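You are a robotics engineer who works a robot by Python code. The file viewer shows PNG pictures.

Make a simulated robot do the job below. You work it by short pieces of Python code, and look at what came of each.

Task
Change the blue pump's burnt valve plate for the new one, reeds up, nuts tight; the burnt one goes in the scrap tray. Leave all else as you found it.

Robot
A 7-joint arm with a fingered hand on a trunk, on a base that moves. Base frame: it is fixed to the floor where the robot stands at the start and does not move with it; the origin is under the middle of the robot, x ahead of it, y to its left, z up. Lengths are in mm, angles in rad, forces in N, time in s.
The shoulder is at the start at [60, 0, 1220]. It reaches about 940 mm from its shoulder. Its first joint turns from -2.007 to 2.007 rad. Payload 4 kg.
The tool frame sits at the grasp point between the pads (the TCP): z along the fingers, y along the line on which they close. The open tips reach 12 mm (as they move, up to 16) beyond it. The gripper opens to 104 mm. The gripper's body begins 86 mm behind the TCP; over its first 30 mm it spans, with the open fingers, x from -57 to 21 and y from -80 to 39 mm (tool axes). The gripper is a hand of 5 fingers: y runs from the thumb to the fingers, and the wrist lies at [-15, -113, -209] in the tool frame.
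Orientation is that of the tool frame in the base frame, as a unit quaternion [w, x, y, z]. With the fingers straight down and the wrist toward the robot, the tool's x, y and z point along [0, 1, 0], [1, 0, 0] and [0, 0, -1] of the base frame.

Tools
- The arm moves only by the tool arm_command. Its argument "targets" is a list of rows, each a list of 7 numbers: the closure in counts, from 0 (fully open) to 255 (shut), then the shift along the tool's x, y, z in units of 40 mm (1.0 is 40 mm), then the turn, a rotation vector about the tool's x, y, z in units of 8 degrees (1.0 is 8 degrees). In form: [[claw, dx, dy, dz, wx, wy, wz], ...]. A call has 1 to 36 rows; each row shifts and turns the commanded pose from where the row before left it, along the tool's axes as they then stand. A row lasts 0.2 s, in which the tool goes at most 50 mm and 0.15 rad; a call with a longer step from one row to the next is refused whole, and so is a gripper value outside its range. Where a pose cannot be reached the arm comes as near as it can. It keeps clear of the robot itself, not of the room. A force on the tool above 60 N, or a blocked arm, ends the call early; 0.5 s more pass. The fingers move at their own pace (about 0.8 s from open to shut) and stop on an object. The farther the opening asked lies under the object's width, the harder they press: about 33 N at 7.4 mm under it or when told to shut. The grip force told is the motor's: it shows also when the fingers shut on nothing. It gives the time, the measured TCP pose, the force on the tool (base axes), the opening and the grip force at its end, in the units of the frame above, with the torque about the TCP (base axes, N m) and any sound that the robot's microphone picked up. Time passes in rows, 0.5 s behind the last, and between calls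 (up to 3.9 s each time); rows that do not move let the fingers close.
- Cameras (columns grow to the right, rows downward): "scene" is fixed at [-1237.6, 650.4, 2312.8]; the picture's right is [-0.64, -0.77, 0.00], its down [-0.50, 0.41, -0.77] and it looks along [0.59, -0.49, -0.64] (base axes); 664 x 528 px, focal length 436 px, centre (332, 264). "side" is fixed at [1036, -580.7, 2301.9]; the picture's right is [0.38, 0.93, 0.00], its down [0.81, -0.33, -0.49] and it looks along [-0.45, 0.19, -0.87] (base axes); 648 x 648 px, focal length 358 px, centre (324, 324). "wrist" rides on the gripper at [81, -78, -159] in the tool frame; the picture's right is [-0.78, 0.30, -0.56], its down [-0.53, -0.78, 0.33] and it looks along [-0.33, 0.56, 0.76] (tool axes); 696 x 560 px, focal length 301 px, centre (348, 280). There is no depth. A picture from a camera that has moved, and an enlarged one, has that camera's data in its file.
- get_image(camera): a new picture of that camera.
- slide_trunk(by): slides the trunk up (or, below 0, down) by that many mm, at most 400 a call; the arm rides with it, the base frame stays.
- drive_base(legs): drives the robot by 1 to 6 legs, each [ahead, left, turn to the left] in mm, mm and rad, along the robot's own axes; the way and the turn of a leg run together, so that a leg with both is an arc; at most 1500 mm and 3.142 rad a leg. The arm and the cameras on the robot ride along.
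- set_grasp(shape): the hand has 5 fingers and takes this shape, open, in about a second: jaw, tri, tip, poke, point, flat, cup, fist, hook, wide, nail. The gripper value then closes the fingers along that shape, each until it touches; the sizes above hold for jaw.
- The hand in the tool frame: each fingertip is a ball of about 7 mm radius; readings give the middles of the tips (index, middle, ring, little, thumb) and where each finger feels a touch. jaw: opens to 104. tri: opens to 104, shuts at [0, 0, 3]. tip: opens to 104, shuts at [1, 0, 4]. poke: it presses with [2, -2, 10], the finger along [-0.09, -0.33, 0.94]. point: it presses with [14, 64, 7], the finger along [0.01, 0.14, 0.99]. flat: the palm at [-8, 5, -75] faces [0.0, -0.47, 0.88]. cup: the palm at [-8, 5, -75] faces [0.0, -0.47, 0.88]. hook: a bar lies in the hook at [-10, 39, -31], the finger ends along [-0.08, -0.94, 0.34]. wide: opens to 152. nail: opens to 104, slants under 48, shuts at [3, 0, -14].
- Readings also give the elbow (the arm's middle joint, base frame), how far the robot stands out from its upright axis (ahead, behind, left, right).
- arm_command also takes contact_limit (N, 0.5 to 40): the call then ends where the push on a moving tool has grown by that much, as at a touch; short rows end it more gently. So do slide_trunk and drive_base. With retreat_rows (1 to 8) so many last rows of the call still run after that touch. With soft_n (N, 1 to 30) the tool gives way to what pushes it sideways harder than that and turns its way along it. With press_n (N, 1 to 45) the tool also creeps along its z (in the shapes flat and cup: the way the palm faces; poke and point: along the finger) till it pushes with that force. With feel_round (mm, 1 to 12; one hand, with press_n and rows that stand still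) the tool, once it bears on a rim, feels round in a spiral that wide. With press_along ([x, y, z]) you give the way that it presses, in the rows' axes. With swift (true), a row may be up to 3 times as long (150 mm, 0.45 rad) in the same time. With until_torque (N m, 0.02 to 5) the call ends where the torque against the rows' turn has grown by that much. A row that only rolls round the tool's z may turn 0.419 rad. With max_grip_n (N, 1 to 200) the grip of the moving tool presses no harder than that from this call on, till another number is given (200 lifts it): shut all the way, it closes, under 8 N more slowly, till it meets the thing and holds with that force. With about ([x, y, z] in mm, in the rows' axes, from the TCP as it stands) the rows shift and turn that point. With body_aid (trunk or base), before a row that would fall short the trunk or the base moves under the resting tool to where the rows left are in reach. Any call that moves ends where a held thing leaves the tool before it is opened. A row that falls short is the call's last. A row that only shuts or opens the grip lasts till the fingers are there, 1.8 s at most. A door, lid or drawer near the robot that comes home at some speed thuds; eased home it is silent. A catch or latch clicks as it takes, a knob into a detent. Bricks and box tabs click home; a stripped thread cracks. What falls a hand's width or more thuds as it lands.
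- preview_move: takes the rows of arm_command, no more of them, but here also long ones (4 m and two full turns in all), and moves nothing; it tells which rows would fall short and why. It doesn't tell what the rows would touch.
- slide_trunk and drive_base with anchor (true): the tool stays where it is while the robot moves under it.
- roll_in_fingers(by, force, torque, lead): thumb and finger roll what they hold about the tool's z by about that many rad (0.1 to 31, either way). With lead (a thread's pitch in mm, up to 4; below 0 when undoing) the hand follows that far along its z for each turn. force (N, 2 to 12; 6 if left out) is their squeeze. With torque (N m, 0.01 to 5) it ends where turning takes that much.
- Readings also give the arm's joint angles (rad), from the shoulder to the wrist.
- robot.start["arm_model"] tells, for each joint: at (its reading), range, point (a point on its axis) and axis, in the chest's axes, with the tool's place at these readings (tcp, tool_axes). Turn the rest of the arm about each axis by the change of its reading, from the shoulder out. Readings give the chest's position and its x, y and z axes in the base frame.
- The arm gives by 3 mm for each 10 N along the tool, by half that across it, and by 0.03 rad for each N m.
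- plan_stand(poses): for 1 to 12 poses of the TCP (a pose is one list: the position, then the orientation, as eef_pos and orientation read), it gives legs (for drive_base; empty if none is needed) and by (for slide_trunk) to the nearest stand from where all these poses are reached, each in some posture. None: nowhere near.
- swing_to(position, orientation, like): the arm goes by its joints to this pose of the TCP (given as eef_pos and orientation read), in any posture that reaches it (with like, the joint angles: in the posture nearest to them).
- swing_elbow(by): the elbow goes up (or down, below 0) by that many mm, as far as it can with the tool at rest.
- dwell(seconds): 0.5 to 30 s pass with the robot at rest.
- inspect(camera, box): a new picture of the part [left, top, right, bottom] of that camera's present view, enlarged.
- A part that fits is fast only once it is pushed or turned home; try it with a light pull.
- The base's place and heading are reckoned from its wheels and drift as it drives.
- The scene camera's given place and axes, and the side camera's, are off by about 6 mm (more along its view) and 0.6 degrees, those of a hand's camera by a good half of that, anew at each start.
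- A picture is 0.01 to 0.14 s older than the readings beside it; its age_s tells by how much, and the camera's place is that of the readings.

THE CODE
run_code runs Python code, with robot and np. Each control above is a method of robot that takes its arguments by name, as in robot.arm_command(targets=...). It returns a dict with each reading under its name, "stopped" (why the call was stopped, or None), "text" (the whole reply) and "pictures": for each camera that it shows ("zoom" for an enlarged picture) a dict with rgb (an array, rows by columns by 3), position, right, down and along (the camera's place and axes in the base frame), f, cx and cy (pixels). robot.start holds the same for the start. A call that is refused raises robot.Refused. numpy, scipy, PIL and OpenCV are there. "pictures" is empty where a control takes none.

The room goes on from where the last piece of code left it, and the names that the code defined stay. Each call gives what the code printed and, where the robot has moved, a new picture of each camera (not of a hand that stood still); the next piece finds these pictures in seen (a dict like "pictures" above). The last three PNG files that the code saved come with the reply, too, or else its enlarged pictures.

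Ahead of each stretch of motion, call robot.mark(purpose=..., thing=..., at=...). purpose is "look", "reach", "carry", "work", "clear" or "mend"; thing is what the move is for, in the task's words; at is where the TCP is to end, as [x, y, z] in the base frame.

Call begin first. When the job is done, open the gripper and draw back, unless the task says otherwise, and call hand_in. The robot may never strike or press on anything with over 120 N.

Request:
begin()

```text
The code runs in /workdir/runs/start0.
clock: 0.0
eef_pos: [477.2, -51.2, 1130.0]
orientation: [0.0, 0.707, 0.707, -0.001]
contact_force: [0.7, 0.4, 0.5]
ft_torque: [0.0, 0.02, 0.01]
width: 103.4
grip_force: 0.1
shape: jaw
fingertips: [[5.7, 58.2, 2.8], [-10.9, 59.7, 3.5], [-28.0, 59.1, 0.1], [-43.0, 57.1, -19.1], [0.4, -59.4, 2.3]]
joint angles: [0.042, 0.129, -0.185, 2.15, 0.602, 0.274, -0.752]
elbow: [105.7, -2.9, 1567.3]
trunk travel left (down, up): [-800.0, 190.0]
robot x, y, heading: [0.4, -0.5, 0.001]
stands out: [554.0, 276.0, 276.0, 276.0]
chest position: [1.6, 0.3, 1220.0]
chest axes: [[1.0, 0.0, -0.0009], [0.0, 1.0, -0.0005], [0.0009, 0.0005, 1.0]]
at 0 s; pictures: scene, wrist, side
```

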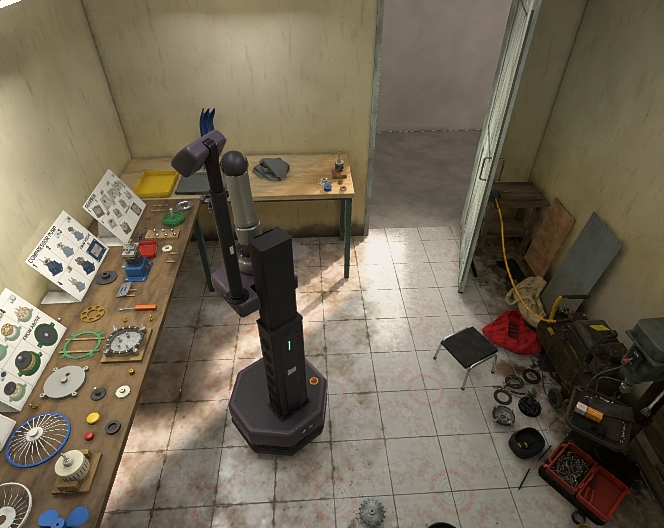

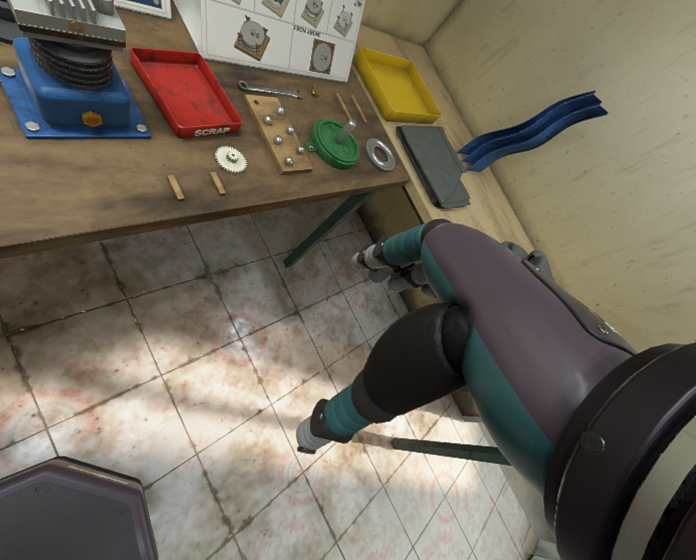

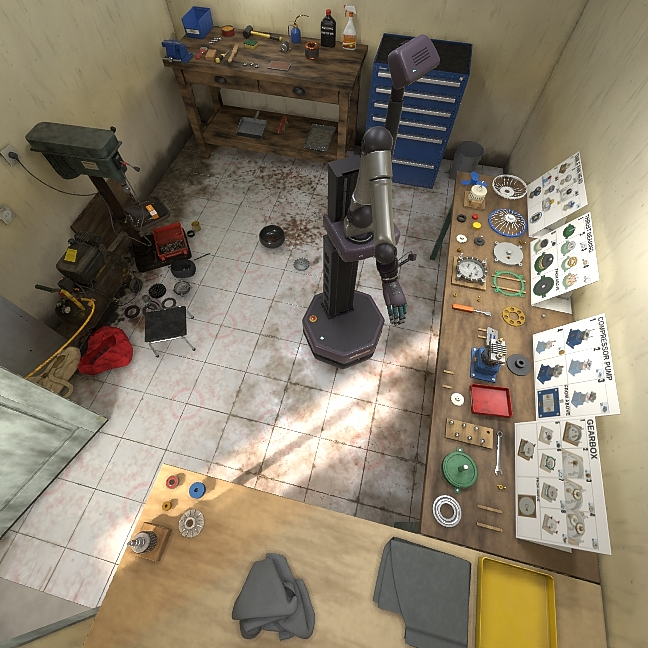

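```python
print(robot.start.keys())
print(robot.start['arm_model'])
for c,p in robot.start['pictures'].items():
    print(c,{k:v for k,v in p.items() if k!='rgb'})
from PIL import Image
def zoom(cam,box,name):
    r=robot.inspect(camera=cam,box=box)
    p=r['pictures']['zoom']
    Image.fromarray(p['rgb']).save(name)
    print(name,p['rgb'].shape,{k:v for k,v in p.items() if k!='rgb'})
    return p
z1=zoom('side',[440,300,550,410],'a.png')
z2=zoom('side',[520,305,630,425],'b.png')
z3=zoom('scene',[85,220,195,330],'c.png')
```

```text
dict_keys(['stopped', 'text', 'clock', 'eef_pos', 'orientation', 'contact_force', 'ft_torque', 'width', 'grip_force', 'shape', 'fingertips', 'joint angles', 'elbow', 'trunk travel left (down, up)', 'robot x, y, heading', 'stands out', 'chest position', 'chest axes', 'pictures', 'arm_model'])
{'at': [0.04171, 0.12915, -0.1857, 2.15094, 0.60231, 0.27454, -0.75171], 'range': [[-1.95477, 1.95477], [-0.31416, 2.70526], [-2.56563, 2.56563], [0.03491, 2.6529], [-2.86234, 2.86234], [-2.00713, 2.00713], [-3.00197, 3.00197]], 'point': [[59.0, -0.6, -99.8], [58.9, -0.6, 0.2], [72.4, -1.2, 104.3], [103.7, -2.7, 347.3], [186.4, -23.4, 274.6], [362.0, -67.4, 120.2], [404.2, -67.4, 64.3]], 'axis': [[0.0009, 0.0005, -1.0], [0.0416, 0.9991, 0.0005], [0.1279, -0.0059, 0.9918], [0.2238, 0.9744, -0.0231], [0.738, -0.1849, -0.6489], [0.5451, 0.7303, 0.4118], [0.6025, 0.0003, -0.7981]], 'slides': [False, False, False, False, False, False, False], 'tcp': [475.7, -52.3, -89.0], 'tool_axes': [[0.0001, 1.0, 0.0005], [1.0, -0.0001, 0.0009], [0.0009, 0.0005, -1.0]]}
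scene {'position': array([-1237.6,   650.4,  2312.8]), 'right': array([-0.6391, -0.7691,  0.    ]), 'down': array([-0.4953,  0.4115, -0.7651]), 'along': array([ 0.5885, -0.4889, -0.6439]), 'f': 436.5, 'cx': 332.0, 'cy': 264.0, 'age_s': 0.025}
wrist {'position': array([ 400.3,   30.5, 1287.4]), 'right': array([ 0.295 , -0.777 ,  0.5561]), 'down': array([-0.7781, -0.5331, -0.3322]), 'along': array([ 0.5546, -0.3347, -0.7618]), 'f': 300.8, 'cx': 348.0, 'cy': 280.0, 'age_s': 0.022}
side {'position': array([1036. , -580.7, 2301.9]), 'right': array([0.379 , 0.9254, 0.    ]), 'down': array([ 0.8065, -0.3303, -0.4904]), 'along': array([-0.4538,  0.1858, -0.8715]), 'f': 357.9, 'cx': 324.0, 'cy': 324.0, 'age_s': 0.041}
a.png (648, 648, 3) {'position': array([1036. , -580.7, 2301.9]), 'right': array([0.379 , 0.9254, 0.    ]), 'down': array([ 0.8065, -0.3303, -0.4904]), 'along': array([-0.4538,  0.1858, -0.8715]), 'f': 2108.5, 'cx': -683.3, 'cy': 141.4, 'age_s': 0.041}
b.png (648, 648, 3) {'position': array([1036. , -580.7, 2301.9]), 'right': array([0.379 , 0.9254, 0.    ]), 'down': array([ 0.8065, -0.3303, -0.4904]), 'along': array([-0.4538,  0.1858, -0.8715]), 'f': 1932.8, 'cx': -1031.4, 'cy': 102.6, 'age_s': 0.041}
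c.png (528, 664, 3) {'position': array([-1237.6,   650.4,  2312.8]), 'right': array([-0.6391, -0.7691,  0.    ]), 'down': array([-0.4953,  0.4115, -0.7651]), 'along': array([ 0.5885, -0.4889, -0.6439]), 'f': 2095.1, 'cx': 1253.6, 'cy': 211.2, 'age_s': 0.025}
at 0 s; pictures: a.png, b.png, c.png
```

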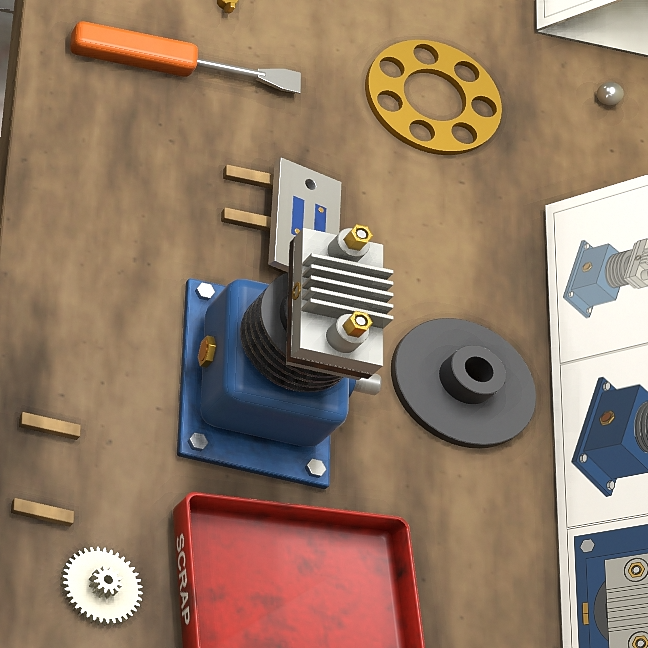

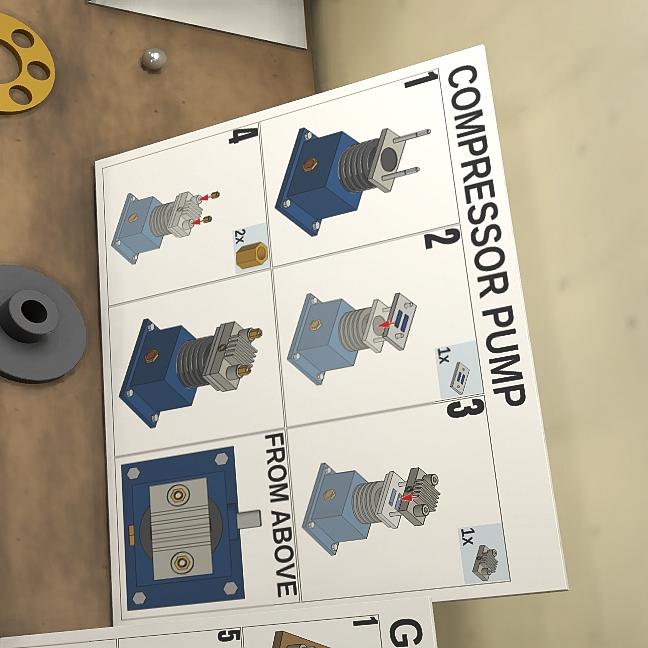

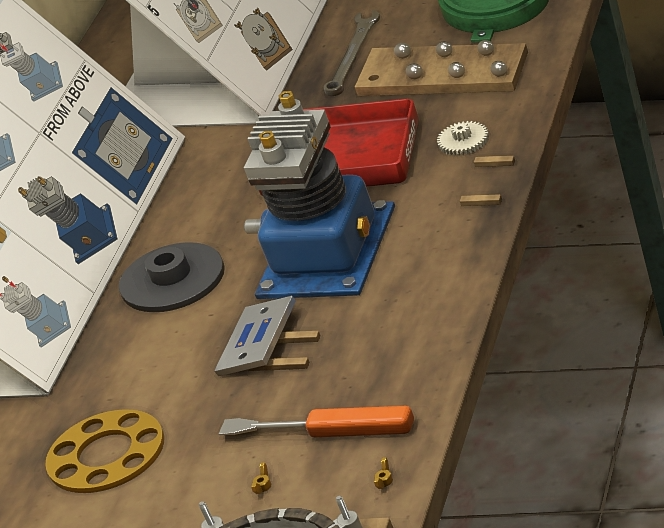

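```python
z4=zoom('side',[474,320,520,366],'a.png')
z5=zoom('scene',[115,230,165,270],'b.png')
z6=zoom('scene',[108,272,148,304],'c.png')
```

```text
a.png (648, 648, 3) {'position': array([1036. , -580.7, 2301.9]), 'right': array([0.379 , 0.9254, 0.    ]), 'down': array([ 0.8065, -0.3303, -0.4904]), 'along': array([-0.4538,  0.1858, -0.8715]), 'f': 5042.0, 'cx': -2113.0, 'cy': 56.3, 'age_s': 0.041}
b.png (528, 664, 3) {'position': array([-1237.6,   650.4,  2312.8]), 'right': array([-0.6391, -0.7691,  0.    ]), 'down': array([-0.4953,  0.4115, -0.7651]), 'along': array([ 0.5885, -0.4889, -0.6439]), 'f': 5761.6, 'cx': 2866.4, 'cy': 448.8, 'age_s': 0.025}
c.png (528, 664, 3) {'position': array([-1237.6,   650.4,  2312.8]), 'right': array([-0.6391, -0.7691,  0.    ]), 'down': array([-0.4953,  0.4115, -0.7651]), 'along': array([ 0.5885, -0.4889, -0.6439]), 'f': 6983.8, 'cx': 3596.0, 'cy': -120.0, 'age_s': 0.025}
at 0 s; pictures: a.png, b.png, c.png
```

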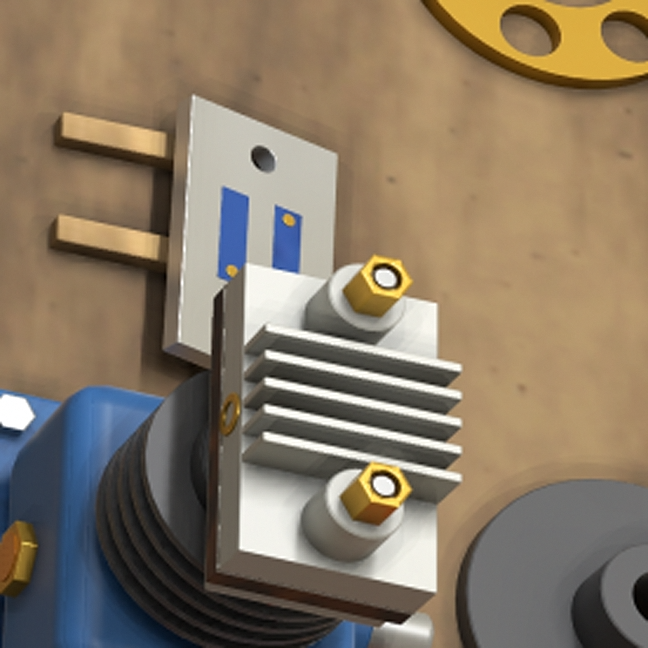

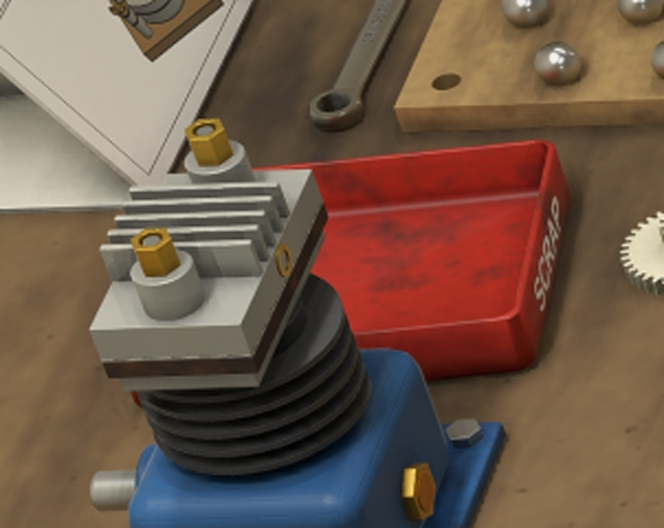

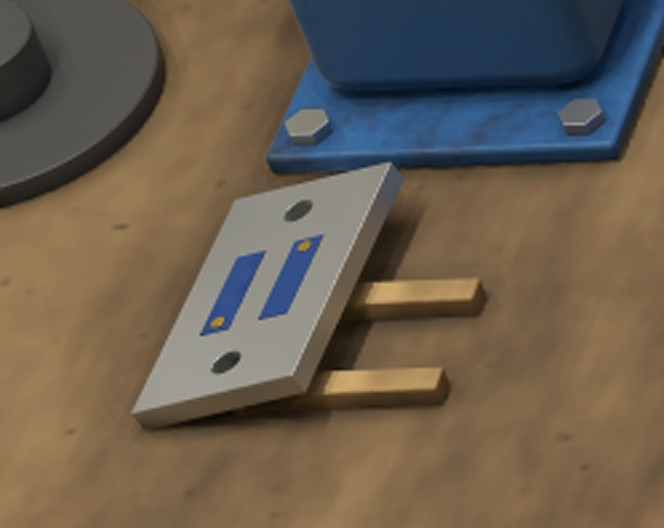

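```python
z7=zoom('side',[562,325,622,385],'a.png')
z8=zoom('scene',[20,205,115,305],'b.png')
z9=zoom('wrist',[0,0,260,210],'c.png')
```

```text
a.png (648, 648, 3) {'position': array([1036. , -580.7, 2301.9]), 'right': array([0.379 , 0.9254, 0.    ]), 'down': array([ 0.8065, -0.3303, -0.4904]), 'along': array([-0.4538,  0.1858, -0.8715]), 'f': 3865.6, 'cx': -2570.4, 'cy': -10.8, 'age_s': 0.041}
b.png (528, 664, 3) {'position': array([-1237.6,   650.4,  2312.8]), 'right': array([-0.6391, -0.7691,  0.    ]), 'down': array([-0.4953,  0.4115, -0.7651]), 'along': array([ 0.5885, -0.4889, -0.6439]), 'f': 2304.6, 'cx': 1728.6, 'cy': 311.5, 'age_s': 0.025}
c.png (560, 696, 3) {'position': array([ 400.3,   30.5, 1287.4]), 'right': array([ 0.295 , -0.777 ,  0.5561]), 'down': array([-0.7781, -0.5331, -0.3322]), 'along': array([ 0.5546, -0.3347, -0.7618]), 'f': 802.2, 'cx': 928.0, 'cy': 746.7, 'age_s': 0.022}
at 0 s; pictures: a.png, b.png, c.png
```

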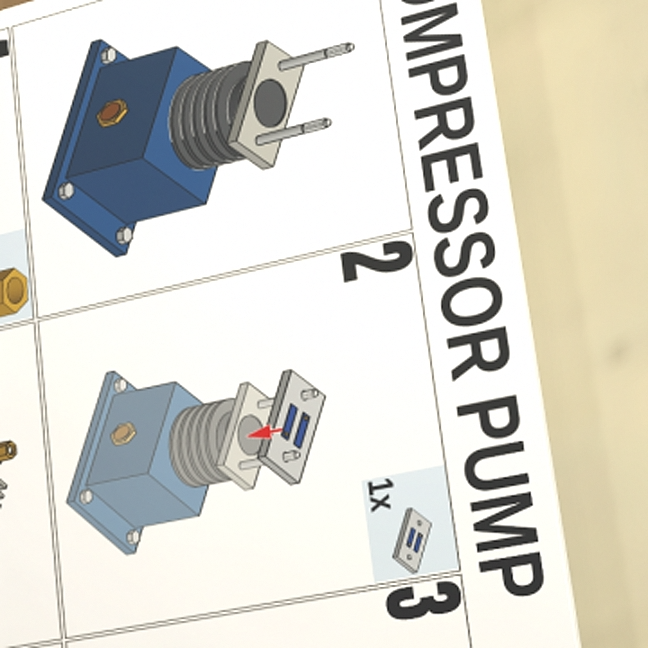

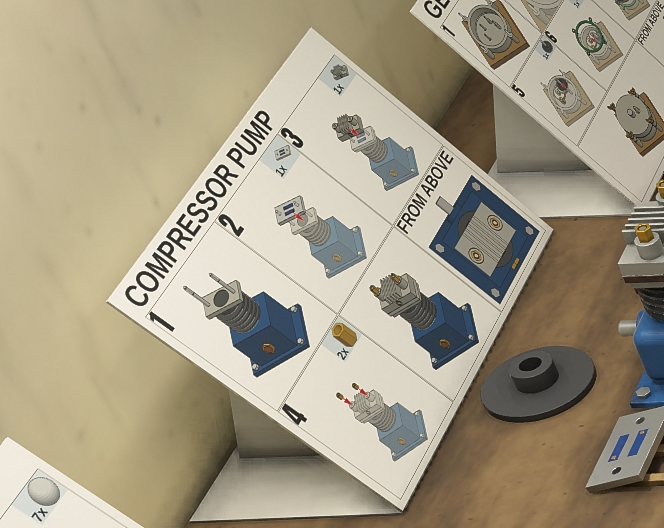

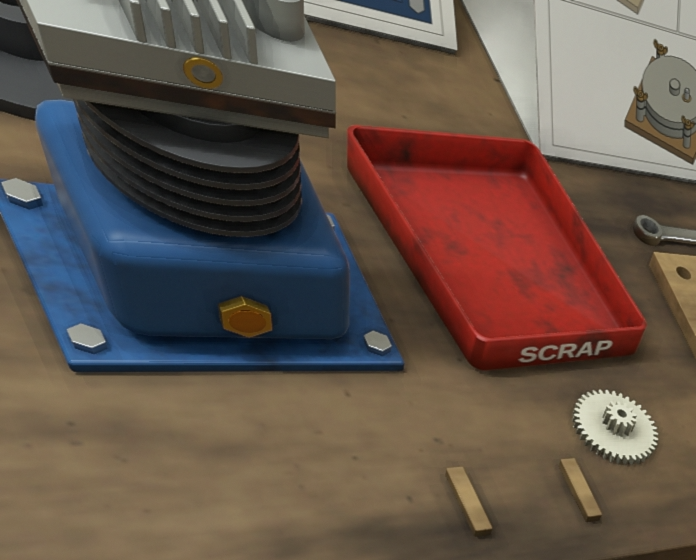

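```python
def ray(p,u,v):
    d=np.array(p['along'])+np.array(p['right'])*(u-p['cx'])/p['f']+np.array(p['down'])*(v-p['cy'])/p['f']
    return np.array(p['position'],float),d/np.linalg.norm(d)
def tri(*obs):
    A=np.zeros((3,3));b=np.zeros(3);R=[]
    for p,u,v in obs:
        o,d=ray(p,u,v);M=np.eye(3)-np.outer(d,d);A+=M;b+=M@o;R.append((o,M))
    x=np.linalg.solve(A,b)
    return x.round(1),[round(float(np.linalg.norm(M@(x-o))),1) for o,M in R]
def onz(p,u,v,z):
    o,d=ray(p,u,v);return (o+d*(z-o[2])/d[2]).round(1)
def proj(p,X):
    d=np.array(X,float)-p['position'];zz=d@p['along']
    return np.array([p['cx']+p['f']*(d@p['right'])/zz,p['cy']+p['f']*(d@p['down'])/zz]).round(1)
print('nutA (near scene cam)',tri((z4,386,276),(z5,152,238)))
print('nutB',tri((z4,385,485),(z5,204,129)))
print('ring',tri((z4,231,413),(z5,284,261),(z9,203,72)))
print('plug',tri((z1,207,351),(z3,364,227),(z9,246,318)))
print('head top corner A-front',tri((z4,246,264),(z5,245,323)))
print('head top corner B-front',tri((z4,241,549),(z5,312,170),(z9,334,83)))
print('head top corner A-back',tri((z4,438,302),(z5,90,329)))
print('bolt A-front',tri((z1,205,290),(z3,349,282),(z9,86,336)))
print('bolt B-front',tri((z1,198,440),(z3,380,204),(z9,378,341)))
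print('plate corner far-front',tri((z4,193,96),(z6,295,377)))
print('plate corner far-back',tri((z4,338,154),(z6,133,412)))
print('plate corner near-front',tri((z4,177,343),(z6,391,163)))
print('plate hole',tri((z4,263,158),(z6,226,362)))
print('stick1 end',tri((z4,62,124),(z6,443,376)))
print('stick2 end',tri((z4,58,225),(z6,479,288)))
print('gear',tri((z1,107,579),(z3,461,129),(z9,622,413)))
print('free stick 1',tri((z1,52,423),(z3,480,199),(z9,469,498)))
print('free stick 2',tri((z1,44,510),(z3,494,159),(z9,581,488)))
```

```text
nutA (near scene cam) (array([699.5, 345.1, 995.7]), [3.7, 3.7])
nutB (array([754.7, 305.3, 995.1]), [3.9, 3.9])
ring (array([711.3, 301.9, 958.7]), [4.4, 3.7, 2.6])
plug (array([699.8, 286.4, 842.4]), [5.1, 3.6, 2.9])
head top corner A-front (array([672.2, 330.2, 964.8]), [3.2, 3.2])
head top corner B-front (array([749.8, 274.6, 965.1]), [3.9, 3.5, 1.3])
head top corner A-back (array([704.6, 375.7, 965.1]), [3.6, 3.6])
bolt A-front (array([651.3, 327.9, 820.6]), [6.1, 4.0, 4.0])
bolt B-front (array([753.4, 252.2, 821.6]), [5.7, 3.9, 2.7])
plate corner far-front (array([576. , 443.5, 829.3]), [3.7, 3.7])
plate corner far-back (array([608.7, 485.1, 815.6]), [3.8, 3.8])
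plate corner near-front (array([651.5, 385.2, 830. ]), [4.4, 4.4])
plate hole (array([602.9, 456.1, 823.2]), [4.3, 4.3])
stick1 end (array([564.1, 406.3, 815.5]), [4.0, 4.0])
stick2 end (array([595.9, 383.1, 815.4]), [3.9, 3.9])
gear (array([819.3, 129.1, 826.2]), [6.0, 3.0, 3.5])
free stick 1 (array([699.4, 161.5, 815.6]), [5.9, 3.5, 3.4])
free stick 2 (array([755.4, 119.6, 815.6]), [5.9, 3.3, 2.6])
at 0 s; pictures: none, as the robot has not moved
```

```python
import cv2
from scipy.spatial.transform import Rotation as Rot
th=np.radians(-35.9)
U=np.array([np.cos(th),np.sin(th),0]);V=np.array([-np.sin(th),np.cos(th),0]);Z=np.array([0,0,1.])
def B(u,v,z): return U*u+V*v+Z*z
def toB(X): X=np.array(X,float); return np.array([X@U,X@V,X[2]]).round(1)
def ortho(p,u0,u1,v0,v1,z,s=1.5,step=50):
    uu,vv=np.meshgrid(np.arange(u0,u1,1/s),np.arange(v1,v0,-1/s))
    X=uu[...,None]*U+vv[...,None]*V+Z*z-p['position']
    zz=X@p['along'];mx=(p['cx']+p['f']*(X@p['right'])/zz).astype('f4');my=(p['cy']+p['f']*(X@p['down'])/zz).astype('f4')
    im=cv2.remap(np.ascontiguousarray(p['rgb']),mx,my,cv2.INTER_CUBIC)
    for u in range(int(np.ceil(u0/step)*step),int(u1),step):
        x=int((u-u0)*s);cv2.line(im,(x,0),(x,8),(255,255,0));cv2.putText(im,str(u),(x-12,20),0,0.35,(255,255,0))
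    for v in range(int(np.ceil(v0/step)*step),int(v1),step):
        y=int((v1-v)*s);cv2.line(im,(0,y),(8,y),(255,255,0));cv2.putText(im,str(v),(10,y+4),0,0.35,(255,255,0))
    return im
zs=robot.inspect(camera='side',box=[415,280,575,440])['pictures']['zoom']
zc=robot.inspect(camera='scene',box=[60,205,210,335])['pictures']['zoom']
Image.fromarray(ortho(zs,50,720,430,950,808)).save('a.png')
Image.fromarray(ortho(zc,50,720,430,950,808)).save('b.png')
```

```text
at 0 s; pictures: a.png, b.png
```

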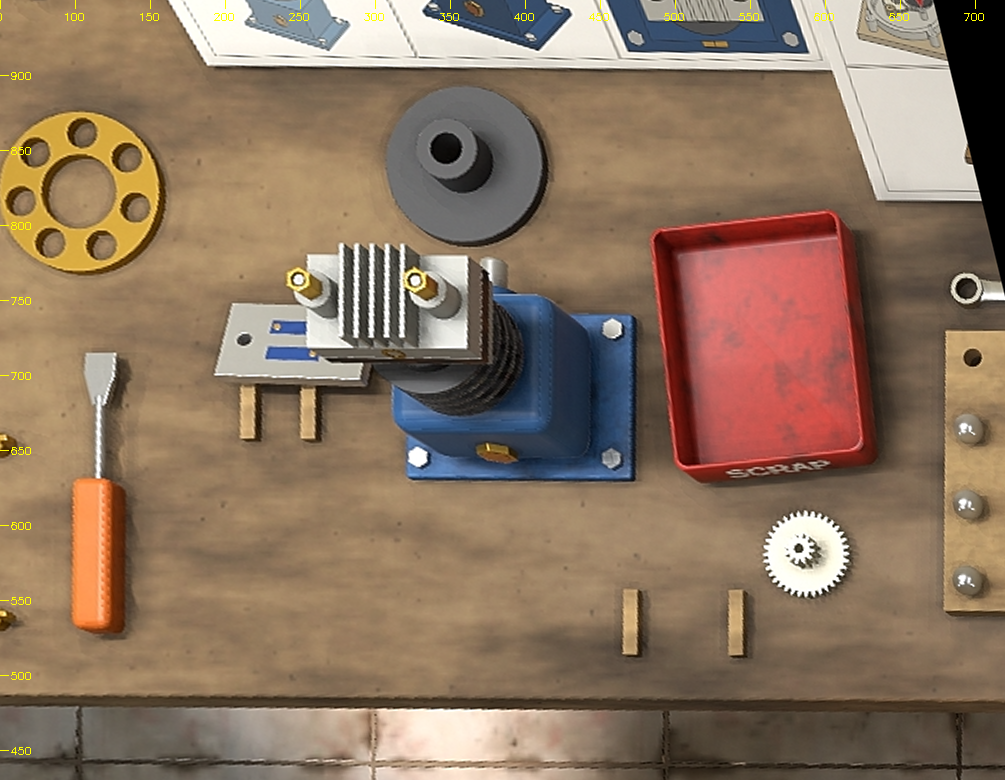

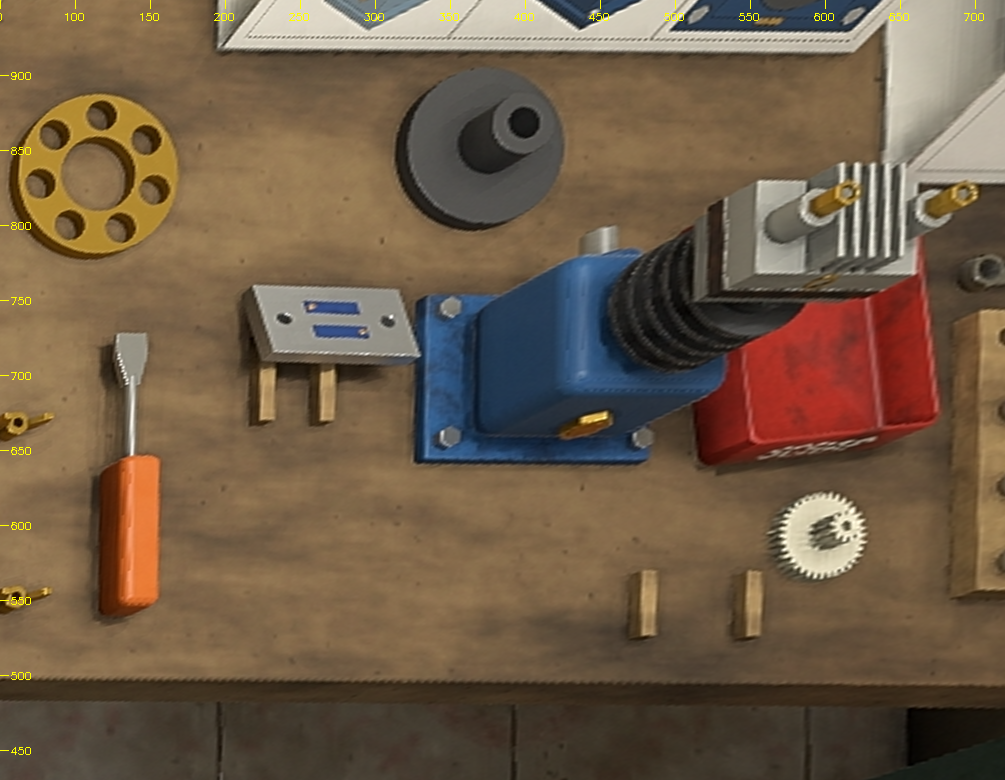

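```python
LOG=[]
def show(r,keys=('stopped','eef_pos','orientation','contact_force','ft_torque','width','grip_force')):
    global last
    last=r;LOG.append({k:v for k,v in r.items() if k!='pictures'})
    print(r['text'])
    print('  bench uvz',toB(r['eef_pos']))
tgt=B(390,120,0)[:2]-np.array([0.4,-0.5]);t=np.pi/2+th-0.001
Vm=np.array([[np.sin(t),-(1-np.cos(t))],[1-np.cos(t),np.sin(t)]])/t
al=np.linalg.solve(Vm,tgt);print(al,t)
robot.mark(purpose='reach',thing='first nut of the blue pump',at=[699.5,345.1,990])
r=robot.drive_base(legs=[[float(al[0]),float(al[1]),float(t)]]);show(r)
r=robot.set_grasp(shape='tip');show(r)
```

```text
[ 295.06685161 -303.1082551 ] 0.9432231253289323
clock: 2.9
eef_pos: [703.0, 224.9, 1129.8]
orientation: [0.0, 0.312, 0.95, -0.001]
contact_force: [0.1, 0.0, 0.4]
ft_torque: [-0.01, -0.05, -0.01]
width: 103.4
grip_force: 0.0
shape: jaw
fingertips: [[5.7, 58.2, 2.8], [-10.9, 59.7, 3.5], [-28.0, 59.1, 0.1], [-43.0, 57.1, -19.1], [0.4, -59.4, 2.3]]
joint angles: [0.038, 0.127, -0.188, 2.152, 0.597, 0.276, -0.745]
elbow: [443.7, -47.9, 1565.4]
trunk travel left (down, up): [-800.0, 190.0]
robot x, y, heading: [378.9, -130.1, 0.933]
stands out: [553.0, 276.0, 276.0, 276.0]
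chest position: [380.2, -128.5, 1220.2]
chest axes: [[0.5926, 0.8055, -0.0004], [-0.8055, 0.5926, -0.0008], [-0.0004, 0.0009, 1.0]]
  bench uvz [ 437.6  594.4 1129.8]
clock: 3.8
eef_pos: [705.0, 225.3, 1130.9]
orientation: [0.001, 0.313, 0.95, 0.0]
contact_force: [0.4, -0.4, 0.7]
ft_torque: [-0.02, -0.03, 0.02]
width: 103.2
grip_force: 0.1
shape: tip
fingertips: [[1.6, 58.1, 2.7], [-8.9, -3.6, -43.3], [-25.3, -8.0, -48.9], [-37.0, -7.8, -56.0], [0.4, -59.4, 2.3]]
joint angles: [0.038, 0.129, -0.188, 2.15, 0.597, 0.276, -0.745]
elbow: [443.7, -47.9, 1565.4]
trunk travel left (down, up): [-800.0, 190.0]
robot x, y, heading: [379.1, -130.1, 0.933]
stands out: [544.0, 276.0, 276.0, 276.0]
chest position: [381.7, -127.6, 1220.1]
chest axes: [[0.5927, 0.8054, -0.0008], [-0.8054, 0.5927, -0.0005], [0.0001, 0.001, 1.0]]
  bench uvz [ 439.   595.9 1130.9]
at 4 s; pictures: scene, wrist, side
```

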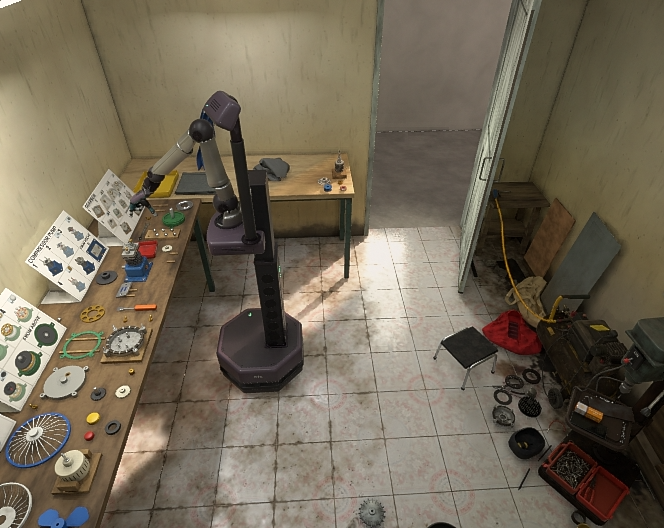

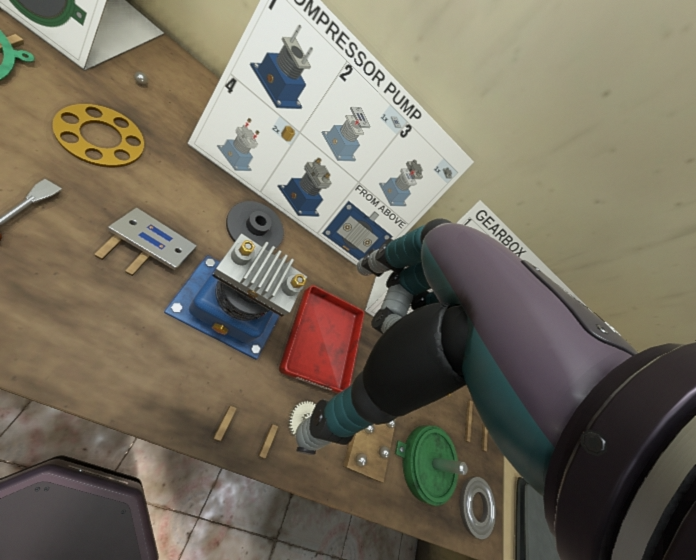

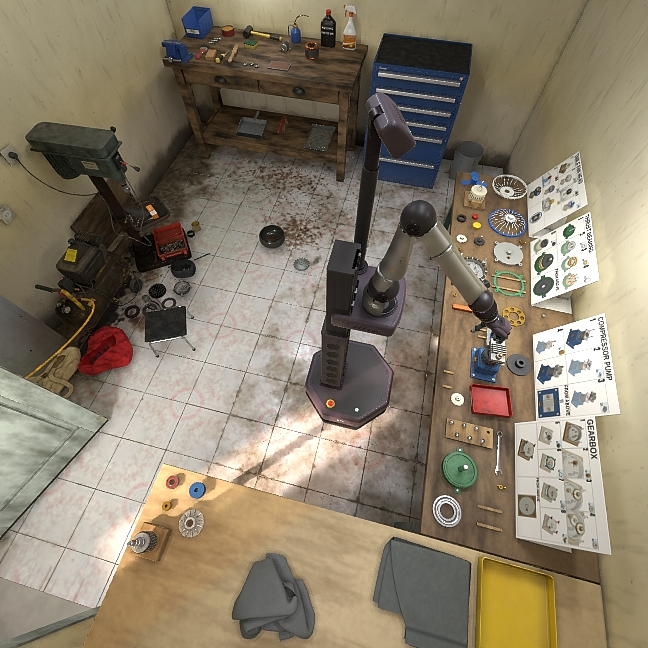

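```python
def zoom(cam,box,name=None,pr=False):
    r=robot.inspect(camera=cam,box=box)
    p=r['pictures']['zoom']
    p['tcp']=np.array(last['eef_pos']);p['q']=np.array(last['orientation'])
    if name: Image.fromarray(p['rgb']).save(name)
    if pr: print(name,p['rgb'].shape,{k:v for k,v in p.items() if k!='rgb'})
    return p
w1=zoom('wrist',[205,225,321,318],'a.png',True)
w2=zoom('wrist',[88,195,204,288],'b.png',True)
w3=zoom('wrist',[150,220,390,413],'c.png',True)
print({k:v for k,v in seen['wrist'].items() if k!='rgb'})
print(last['eef_pos'],last['orientation'])
```

```text
a.png (560, 696, 3) {'position': array([ 593.1,  211.7, 1287.4]), 'right': array([ 0.8004, -0.2206,  0.5574]), 'down': array([-0.0293, -0.9432, -0.3311]), 'along': array([ 0.5987,  0.2486, -0.7614]), 'f': 1804.9, 'cx': 858.0, 'cy': 331.0, 'age_s': 0.052, 'tcp': array([ 705. ,  225.3, 1130.9]), 'q': array([0.001, 0.313, 0.95 , 0.   ])}
b.png (560, 696, 3) {'position': array([ 593.1,  211.7, 1287.4]), 'right': array([ 0.8004, -0.2206,  0.5574]), 'down': array([-0.0293, -0.9432, -0.3311]), 'along': array([ 0.5987,  0.2486, -0.7614]), 'f': 1804.9, 'cx': 1560.0, 'cy': 511.0, 'age_s': 0.052, 'tcp': array([ 705. ,  225.3, 1130.9]), 'q': array([0.001, 0.313, 0.95 , 0.   ])}
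c.png (560, 696, 3) {'position': array([ 593.1,  211.7, 1287.4]), 'right': array([ 0.8004, -0.2206,  0.5574]), 'down': array([-0.0293, -0.9432, -0.3311]), 'along': array([ 0.5987,  0.2486, -0.7614]), 'f': 872.4, 'cx': 574.2, 'cy': 174.2, 'age_s': 0.052, 'tcp': array([ 705. ,  225.3, 1130.9]), 'q': array([0.001, 0.313, 0.95 , 0.   ])}
{'position': array([ 593.1,  211.7, 1287.4]), 'right': array([ 0.8004, -0.2206,  0.5574]), 'down': array([-0.0293, -0.9432, -0.3311]), 'along': array([ 0.5987,  0.2486, -0.7614]), 'f': 300.8, 'cx': 348.0, 'cy': 280.0, 'age_s': 0.052}
[705.0, 225.3, 1130.9] [0.001, 0.313, 0.95, 0.0]
at 4 s; pictures: a.png, b.png, c.png
```

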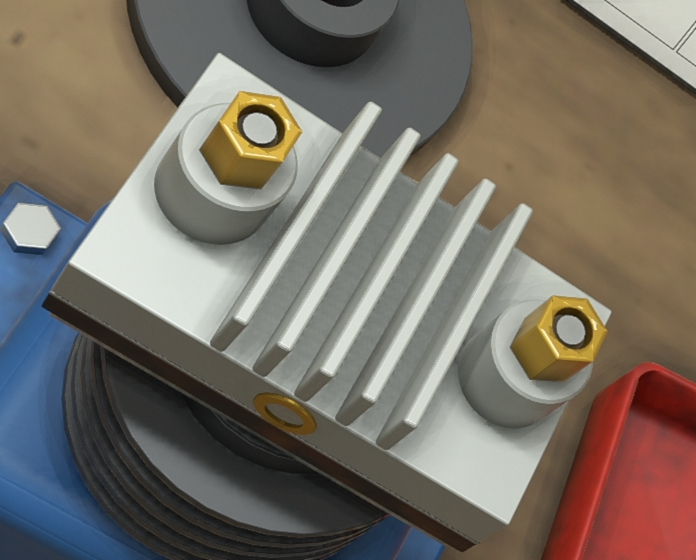

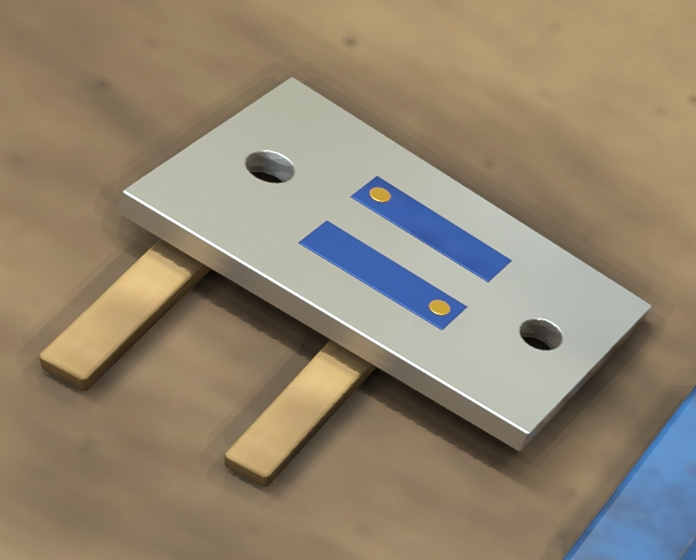

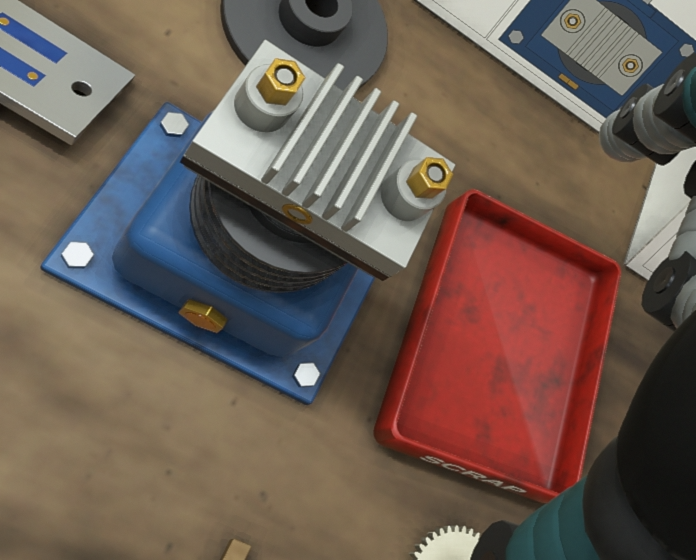

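```python
from scipy.optimize import least_squares
def Rq(q): return Rot.from_quat([q[1],q[2],q[3],q[0]]).as_matrix()
OBS=[] # (pic, kind, name,u,v,sigma)
def add(p,kind,s=1.5,**pts):
    for k,(u,v) in pts.items(): OBS.append((p,kind,k,u,v,s))
add(z4,'side',2.5,NA=(386,276),NB=(385,485),ring=(231,413),HAf=(246,264),HBf=(241,549),HAb=(438,302),HBb=(436,591),PLf=(193,96),PLb=(338,154),PRf=(177,343),PhL=(263,158),rv1=(289,219),rv2=(232,270))
add(z1,'side',1.2,plug=(207,351),bAf=(205,290),bBf=(198,440),bBb=(316,467),gear=(107,579))
add(z5,'scene',2.5,NA=(152,238),NB=(204,129),ring=(284,261),HAf=(245,323),HBf=(312,170),HAb=(90,329),bBf=(464,428))
add(z6,'scene',2.5,PLf=(295,377),PLb=(133,412),PRf=(391,163),PRb=(234,199),PhL=(226,362),PhR=(298,210),rv1=(217,322),rv2=(305,245),bAf=(581,112),bAb=(307,122))
add(z3,'scene',1.2,plug=(364,227),gear=(461,129))
add(z9,'w0',1.5,ring=(203,72),plug=(246,318),HBf=(334,83),bAf=(86,335),bBf=(378,340),bAb=(20,190),gear=(622,413))
add(w1,'wrist',1.5,NA=(262,125),NB=(573,327),ring=(285,413),HAf=(69,263),HBf=(509,523),HAb=(219,53),HBb=(611,313),bAb=(32,226))
add(w2,'wrist',1.5,PLf=(124,193),PLb=(292,77),PRf=(527,433),PRb=(652,306),PhL=(270,166),PhR=(541,334),rv1=(380,194),rv2=(439,307))
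add(w3,'wrist',1.0,bAf=(77,254),bBf=(306,373),plug=(201,320))
def corr(p,kind,c):
    Rm=np.array([p['right'],p['down'],p['along']]).T;pos=np.array(p['position'],float)
    if kind in('wrist','w0'):
        pos=pos+Rm@c['wrist'][:3];Rm=Rm@Rot.from_rotvec(c['wrist'][3:]).as_matrix()
        if kind=='w0':
            Rz=Rot.from_rotvec([0,0,c['odo'][2]]).as_matrix();pos=Rz@pos+[c['odo'][0],c['odo'][1],0];Rm=Rz@Rm
        elif 'tcp' in p and tuple(p['tcp']) in c:
            d=c[tuple(p['tcp'])];pos=pos+d[:3];Rm=Rot.from_rotvec(d[3:]).as_matrix()@Rm
    else:
        pos=pos+Rm@c[kind][:3];Rm=Rm@Rot.from_rotvec(c[kind][3:]).as_matrix()
        Rz=Rot.from_rotvec([0,0,c['odo'][2]]).as_matrix();pos=Rz@pos+[c['odo'][0],c['odo'][1],0];Rm=Rz@Rm
    q=dict(p);q.update(position=pos,right=Rm[:,0],down=Rm[:,1],along=Rm[:,2]);return q
def pj(p,X):
    d=np.array(X,float)-p['position'];zz=d@p['along']
    return np.array([p['cx']+p['f']*(d@p['right'])/zz,p['cy']+p['f']*(d@p['down'])/zz])
def bundle(extra=None,verbose=True):
    global CAL,PT
    names=sorted({o[2] for o in OBS if sum(1 for k in OBS if k[2]==o[2])>1})
    poses=sorted({tuple(o[0]['tcp']) for o in OBS if o[1]=='wrist'})
    X0=[tri(*[(o[0],o[3],o[4]) for o in OBS if o[2]==n])[0] for n in names]
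    keys=['wrist','side','scene']+poses
    sig=np.concatenate([[2.5,2.5,3]+[0.004]*3,[5,5,9]+[0.007]*3,[5,5,9]+[0.007]*3]+[[0.3]*3+[0.001]*3]*len(poses)+[[6,6,0.01]])
    n=len(sig)
    def unpack(x):
        c={k:x[6*i:6*i+6] for i,k in enumerate(keys)};c['odo']=x[n-3:n]
        return c,{k:x[n+3*i:n+3*i+3] for i,k in enumerate(names)}
    def res(x):
        c,P=unpack(x);r=[x[:n]/sig];cache={}
        for p,kind,k,u,v,s in OBS:
            if k in P:
                if id(p) not in cache: cache[id(p)]=corr(p,kind,c)
                r.append((pj(cache[id(p)],P[k])-[u,v])/s)
        if extra: r.append(np.array(extra(P,c)))
        return np.concatenate(r)
    s=least_squares(res,np.concatenate([np.zeros(n)]+X0),x_scale=np.concatenate([sig,np.ones(3*len(names))]),loss='soft_l1')
    CAL,PT=unpack(s.x);cov=np.linalg.inv(s.jac.T@s.jac);sd=np.sqrt(np.diag(cov))
    if verbose:
        print('cost',s.cost,len(s.fun))
        for k in CAL: print(k,np.round(CAL[k],4))
        for i,k in enumerate(names): print(k,toB(PT[k]),sd[n+3*i:n+3*i+3].round(1))
        j=n
        for o in OBS:
            if o[2] in PT:
                if np.abs(s.fun[j:j+2]).max()>2: print('  big',o[1],o[2],s.fun[j:j+2].round(1))
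                j+=2
def ex(P,c):
    return [(P['HAf'][2]-P[k][2])/0.2 for k in('HBf','HAb','HBb')]+[(P['bAf'][2]-P[k][2])/0.3 for k in('bBf','bAb')]+[(P['NA'][2]-P['NB'][2])/0.3]
bundle(ex)
```

```text
cost 10.72215402976563 157
wrist [ 6.8920e-01  1.7506e+00 -3.5990e-01  1.6000e-03  3.0000e-03 -9.0000e-04]
side [ 3.1488e+00  1.1122e+00  1.7868e+00 -4.6000e-03  4.0000e-03 -7.0000e-04]
scene [-1.2286e+00 -7.5700e-02 -3.2773e+00  3.0000e-04  7.0000e-04 -1.4000e-03]
(np.float64(705.0), np.float64(225.3), np.float64(1130.9)) [ 0.0086 -0.0061 -0.0024  0.0002 -0.0002  0.0001]
odo [-4.1920e+00  2.6785e+00 -1.2000e-03]
HAb [351.9 724.2 960.9] [2.8 3.2 3.6]
HAf [351.6 668.6 960.9] [2.7 3.1 3.6]
HBb [447.5 723.1 961. ] [3.  3.2 3.6]
HBf [447.  668.3 960.9] [2.9 3.2 3.6]
NA [365.4 696.5 992. ] [2.8 3.1 3.5]
NB [433.4 696.1 992. ] [2.9 3.2 3.5]
PLb [210.  757.6 810.4] [3.  3.5 4.1]
PLf [207.9 704.6 824. ] [2.9 3.4 4. ]
PRb [305.4 754.4 811. ] [3.  3.4 4.2]
PRf [302.9 701.2 825.4] [2.9 3.3 4.1]
PhL [222.5 730.7 817.9] [2.9 3.4 4. ]
PhR [290.4 728.3 818.6] [3.  3.4 4.1]
bAb [336.1 739.5 815.5] [3.  3.4 4.1]
bAf [335.1 653.4 815.5] [2.9 3.2 4.1]
bBf [462.7 652.5 815.5] [3.1 3.3 4.1]
gear [589.4 590.  821.1] [3.3 3.4 4.3]
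plug [399.  647.3 836.8] [3.  3.3 4.1]
ring [399.2 667.8 953.8] [2.8 3.2 3.7]
rv1 [242.8 739.9 816.1] [3.  3.4 4.1]
rv2 [270.  719.4 822. ] [2.9 3.4 4. ]
at 4 s; pictures: none, as the robot has not moved
```

```python
R0=np.array([-U,V,-Z]).T   # tool axes as columns
def cl(w): return float(np.clip(255*(1-w/104.),0,255))
def Ryaw(a,tilt=0.): return Rot.from_rotvec(Z*a).as_matrix()@R0@Rot.from_rotvec([tilt,0,0]).as_matrix()
GRIP=[0.]
def rows_to(wps,R1=None,g=None,step=30.,rstep=0.11,g_from=0.,g_to=1.,start=None,Rs=None,blend=15.,rf=(0.,1.),nmin=1):
    """smooth rows through waypoints (base frame) from the measured pose"""
    p0=np.array(last['eef_pos'],float) if start is None else np.array(start,float)
    Ra=Rq(last['orientation']) if Rs is None else Rs
    Rb=Ra if R1 is None else R1
    P=[p0]+[np.array(w,float) for w in wps]
    pts=[P[0]]
    for i in range(1,len(P)-1):
        a,b,c=P[i-1],P[i],P[i+1]
        d=min(blend,np.linalg.norm(b-a)/2,np.linalg.norm(c-b)/2)
        s=b+(a-b)/np.linalg.norm(a-b)*d;e=b+(c-b)/np.linalg.norm(c-b)*d
        for t in np.linspace(0,1,9): pts.append((1-t)**2*s+2*t*(1-t)*b+t*t*e)
    pts.append(P[-1]);pts=np.array(pts)
    S=np.concatenate([[0],np.cumsum(np.linalg.norm(np.diff(pts,axis=0),axis=1)+1e-9)])
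    rv=Rot.from_matrix(Ra.T@Rb).as_rotvec()
    n=int(max(nmin,np.ceil(1.3*S[-1]/step),np.ceil(1.3*np.linalg.norm(rv)/rstep/(rf[1]-rf[0]))))
    t=np.arange(1,n+1)/n
    e=0.4*t+0.6*(3*t*t-2*t**3)
    rows=[];pp=p0;Rp=Ra;g0=GRIP[0];g1=g0 if g is None else g
    for k in range(n):
        p=np.array([np.interp(e[k]*S[-1],S,pts[:,j]) for j in range(3)])
        Rk=Ra@Rot.from_rotvec(rv*np.clip((e[k]-rf[0])/(rf[1]-rf[0]),0,1)).as_matrix()
        gk=g0+(g1-g0)*np.clip((t[k]-g_from)/(g_to-g_from),0,1)
        rows.append([float(gk)]+list(map(float,Rp.T@(p-pp)/40))+list(map(float,Rot.from_matrix(Rp.T@Rk).as_rotvec()/np.radians(8))))
        pp=p;Rp=Rk
    return rows
def run(rows,**kw):
    r=robot.arm_command(targets=rows,**kw);GRIP[0]=rows[-1][0];show(r);return r
def show(r):
    global last
    last=r;LOG.append({k:v for k,v in r.items() if k!='pictures'})
    Rm=Rq(r['orientation']);rv=Rot.from_matrix(Rm@R0.T).as_rotvec()
    print('t',r['clock'],'stopped',r['stopped'],'| uvz',toB(r['eef_pos']),'rot(uvz deg)',np.round(np.degrees([rv@U,rv@V,rv[2]]),2),'| F',toB(r['contact_force']),'T',r['ft_torque'],'| w',r['width'],'g',r['grip_force'])
    known=('clock','eef_pos','orientation','contact_force','ft_torque','width','grip_force','shape','joint angles','elbow','trunk travel','robot x','stands out','chest')
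    for l in r['text'].split('\n'):
        if not l.startswith(known): print('   ',l)
tgt=PT['NA']+Z*35
robot.mark(purpose='reach',thing='left nut of the blue pump',at=list(map(float,PT['NA']-Z*3)))
r=run(rows_to([tgt],R0,g=cl(32)))
w4=zoom('wrist',[260,270,410,390],'a.png')
w5=zoom('wrist',[250,250,500,451],'b.png')
```

```text
t 6.0 stopped None | uvz [ 364.6  694.9 1025.9] rot(uvz deg) [-0.07  0.22  0.15] | F [-0.1  0.1  0. ] T [-0.03, 0.0, 0.01] | w 30.4 g 0.1
    fingertips: [[0.5, 16.8, 3.3], [-9.0, -4.0, -48.1], [-24.5, -7.4, -55.7], [-34.9, -7.6, -61.9], [-0.2, -19.0, 2.1]]
    joints allow a turn about the tool's z of: [3.316, -3.491]
at 6 s; pictures: scene, wrist, side, a.png, b.png
```

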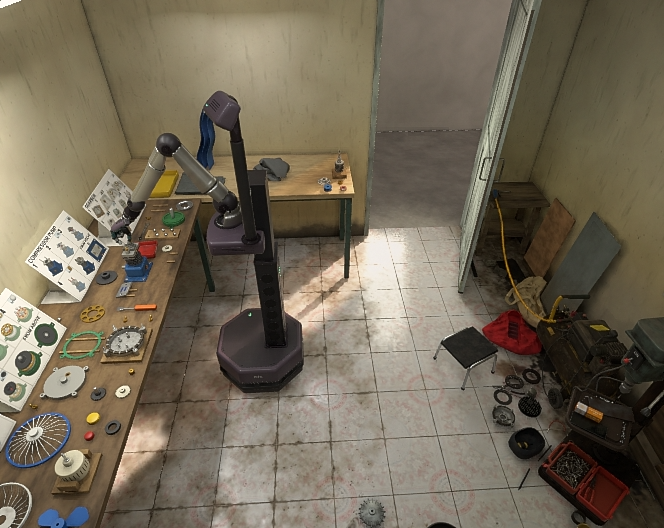

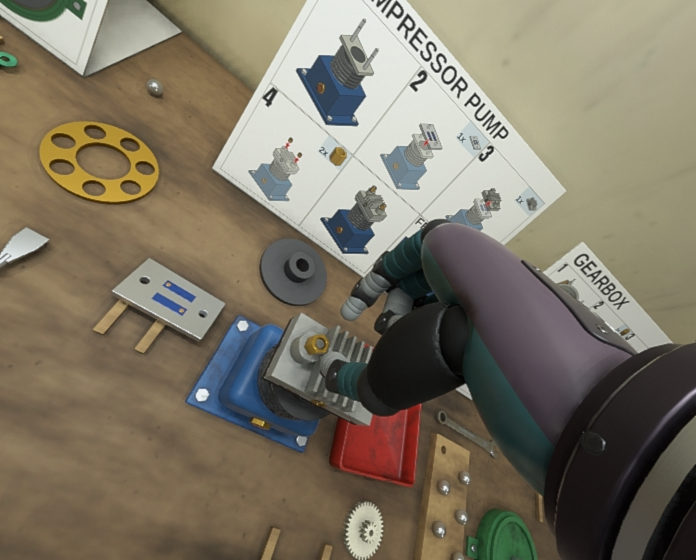

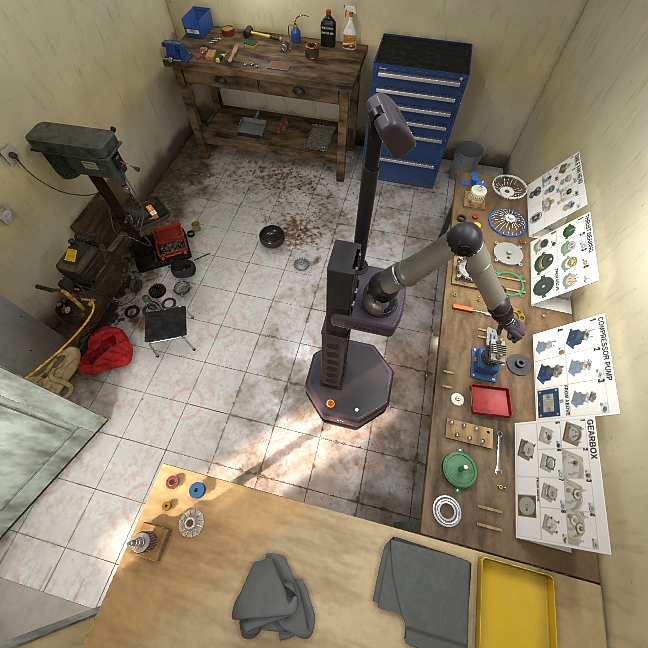

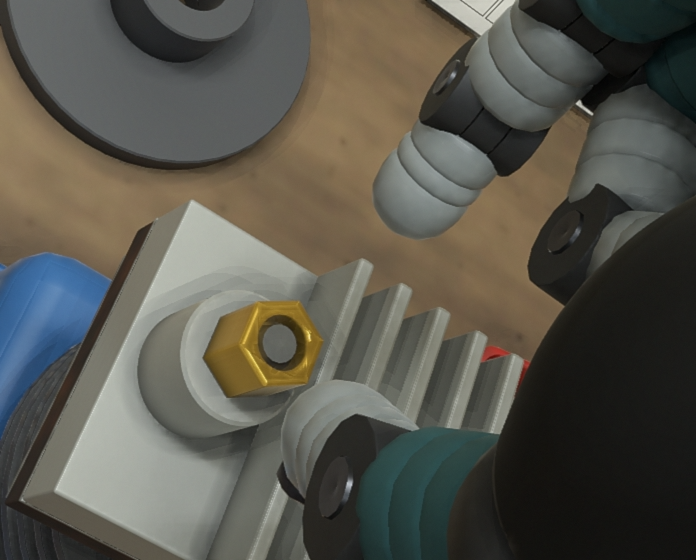

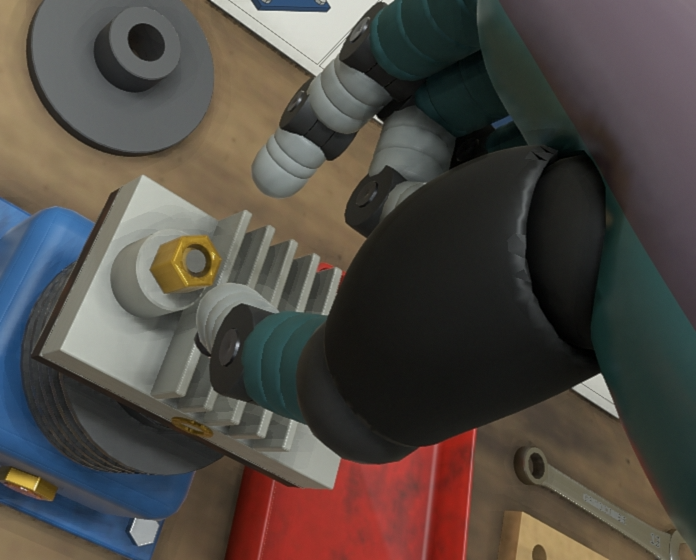

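```python
w6=zoom('wrist',[100,245,236,355],'a.png')
w7=zoom('wrist',[180,305,370,458],'b.png')
w8=zoom('wrist',[285,280,401,373],'c.png')
```

```text
at 6 s; pictures: a.png, b.png, c.png
```

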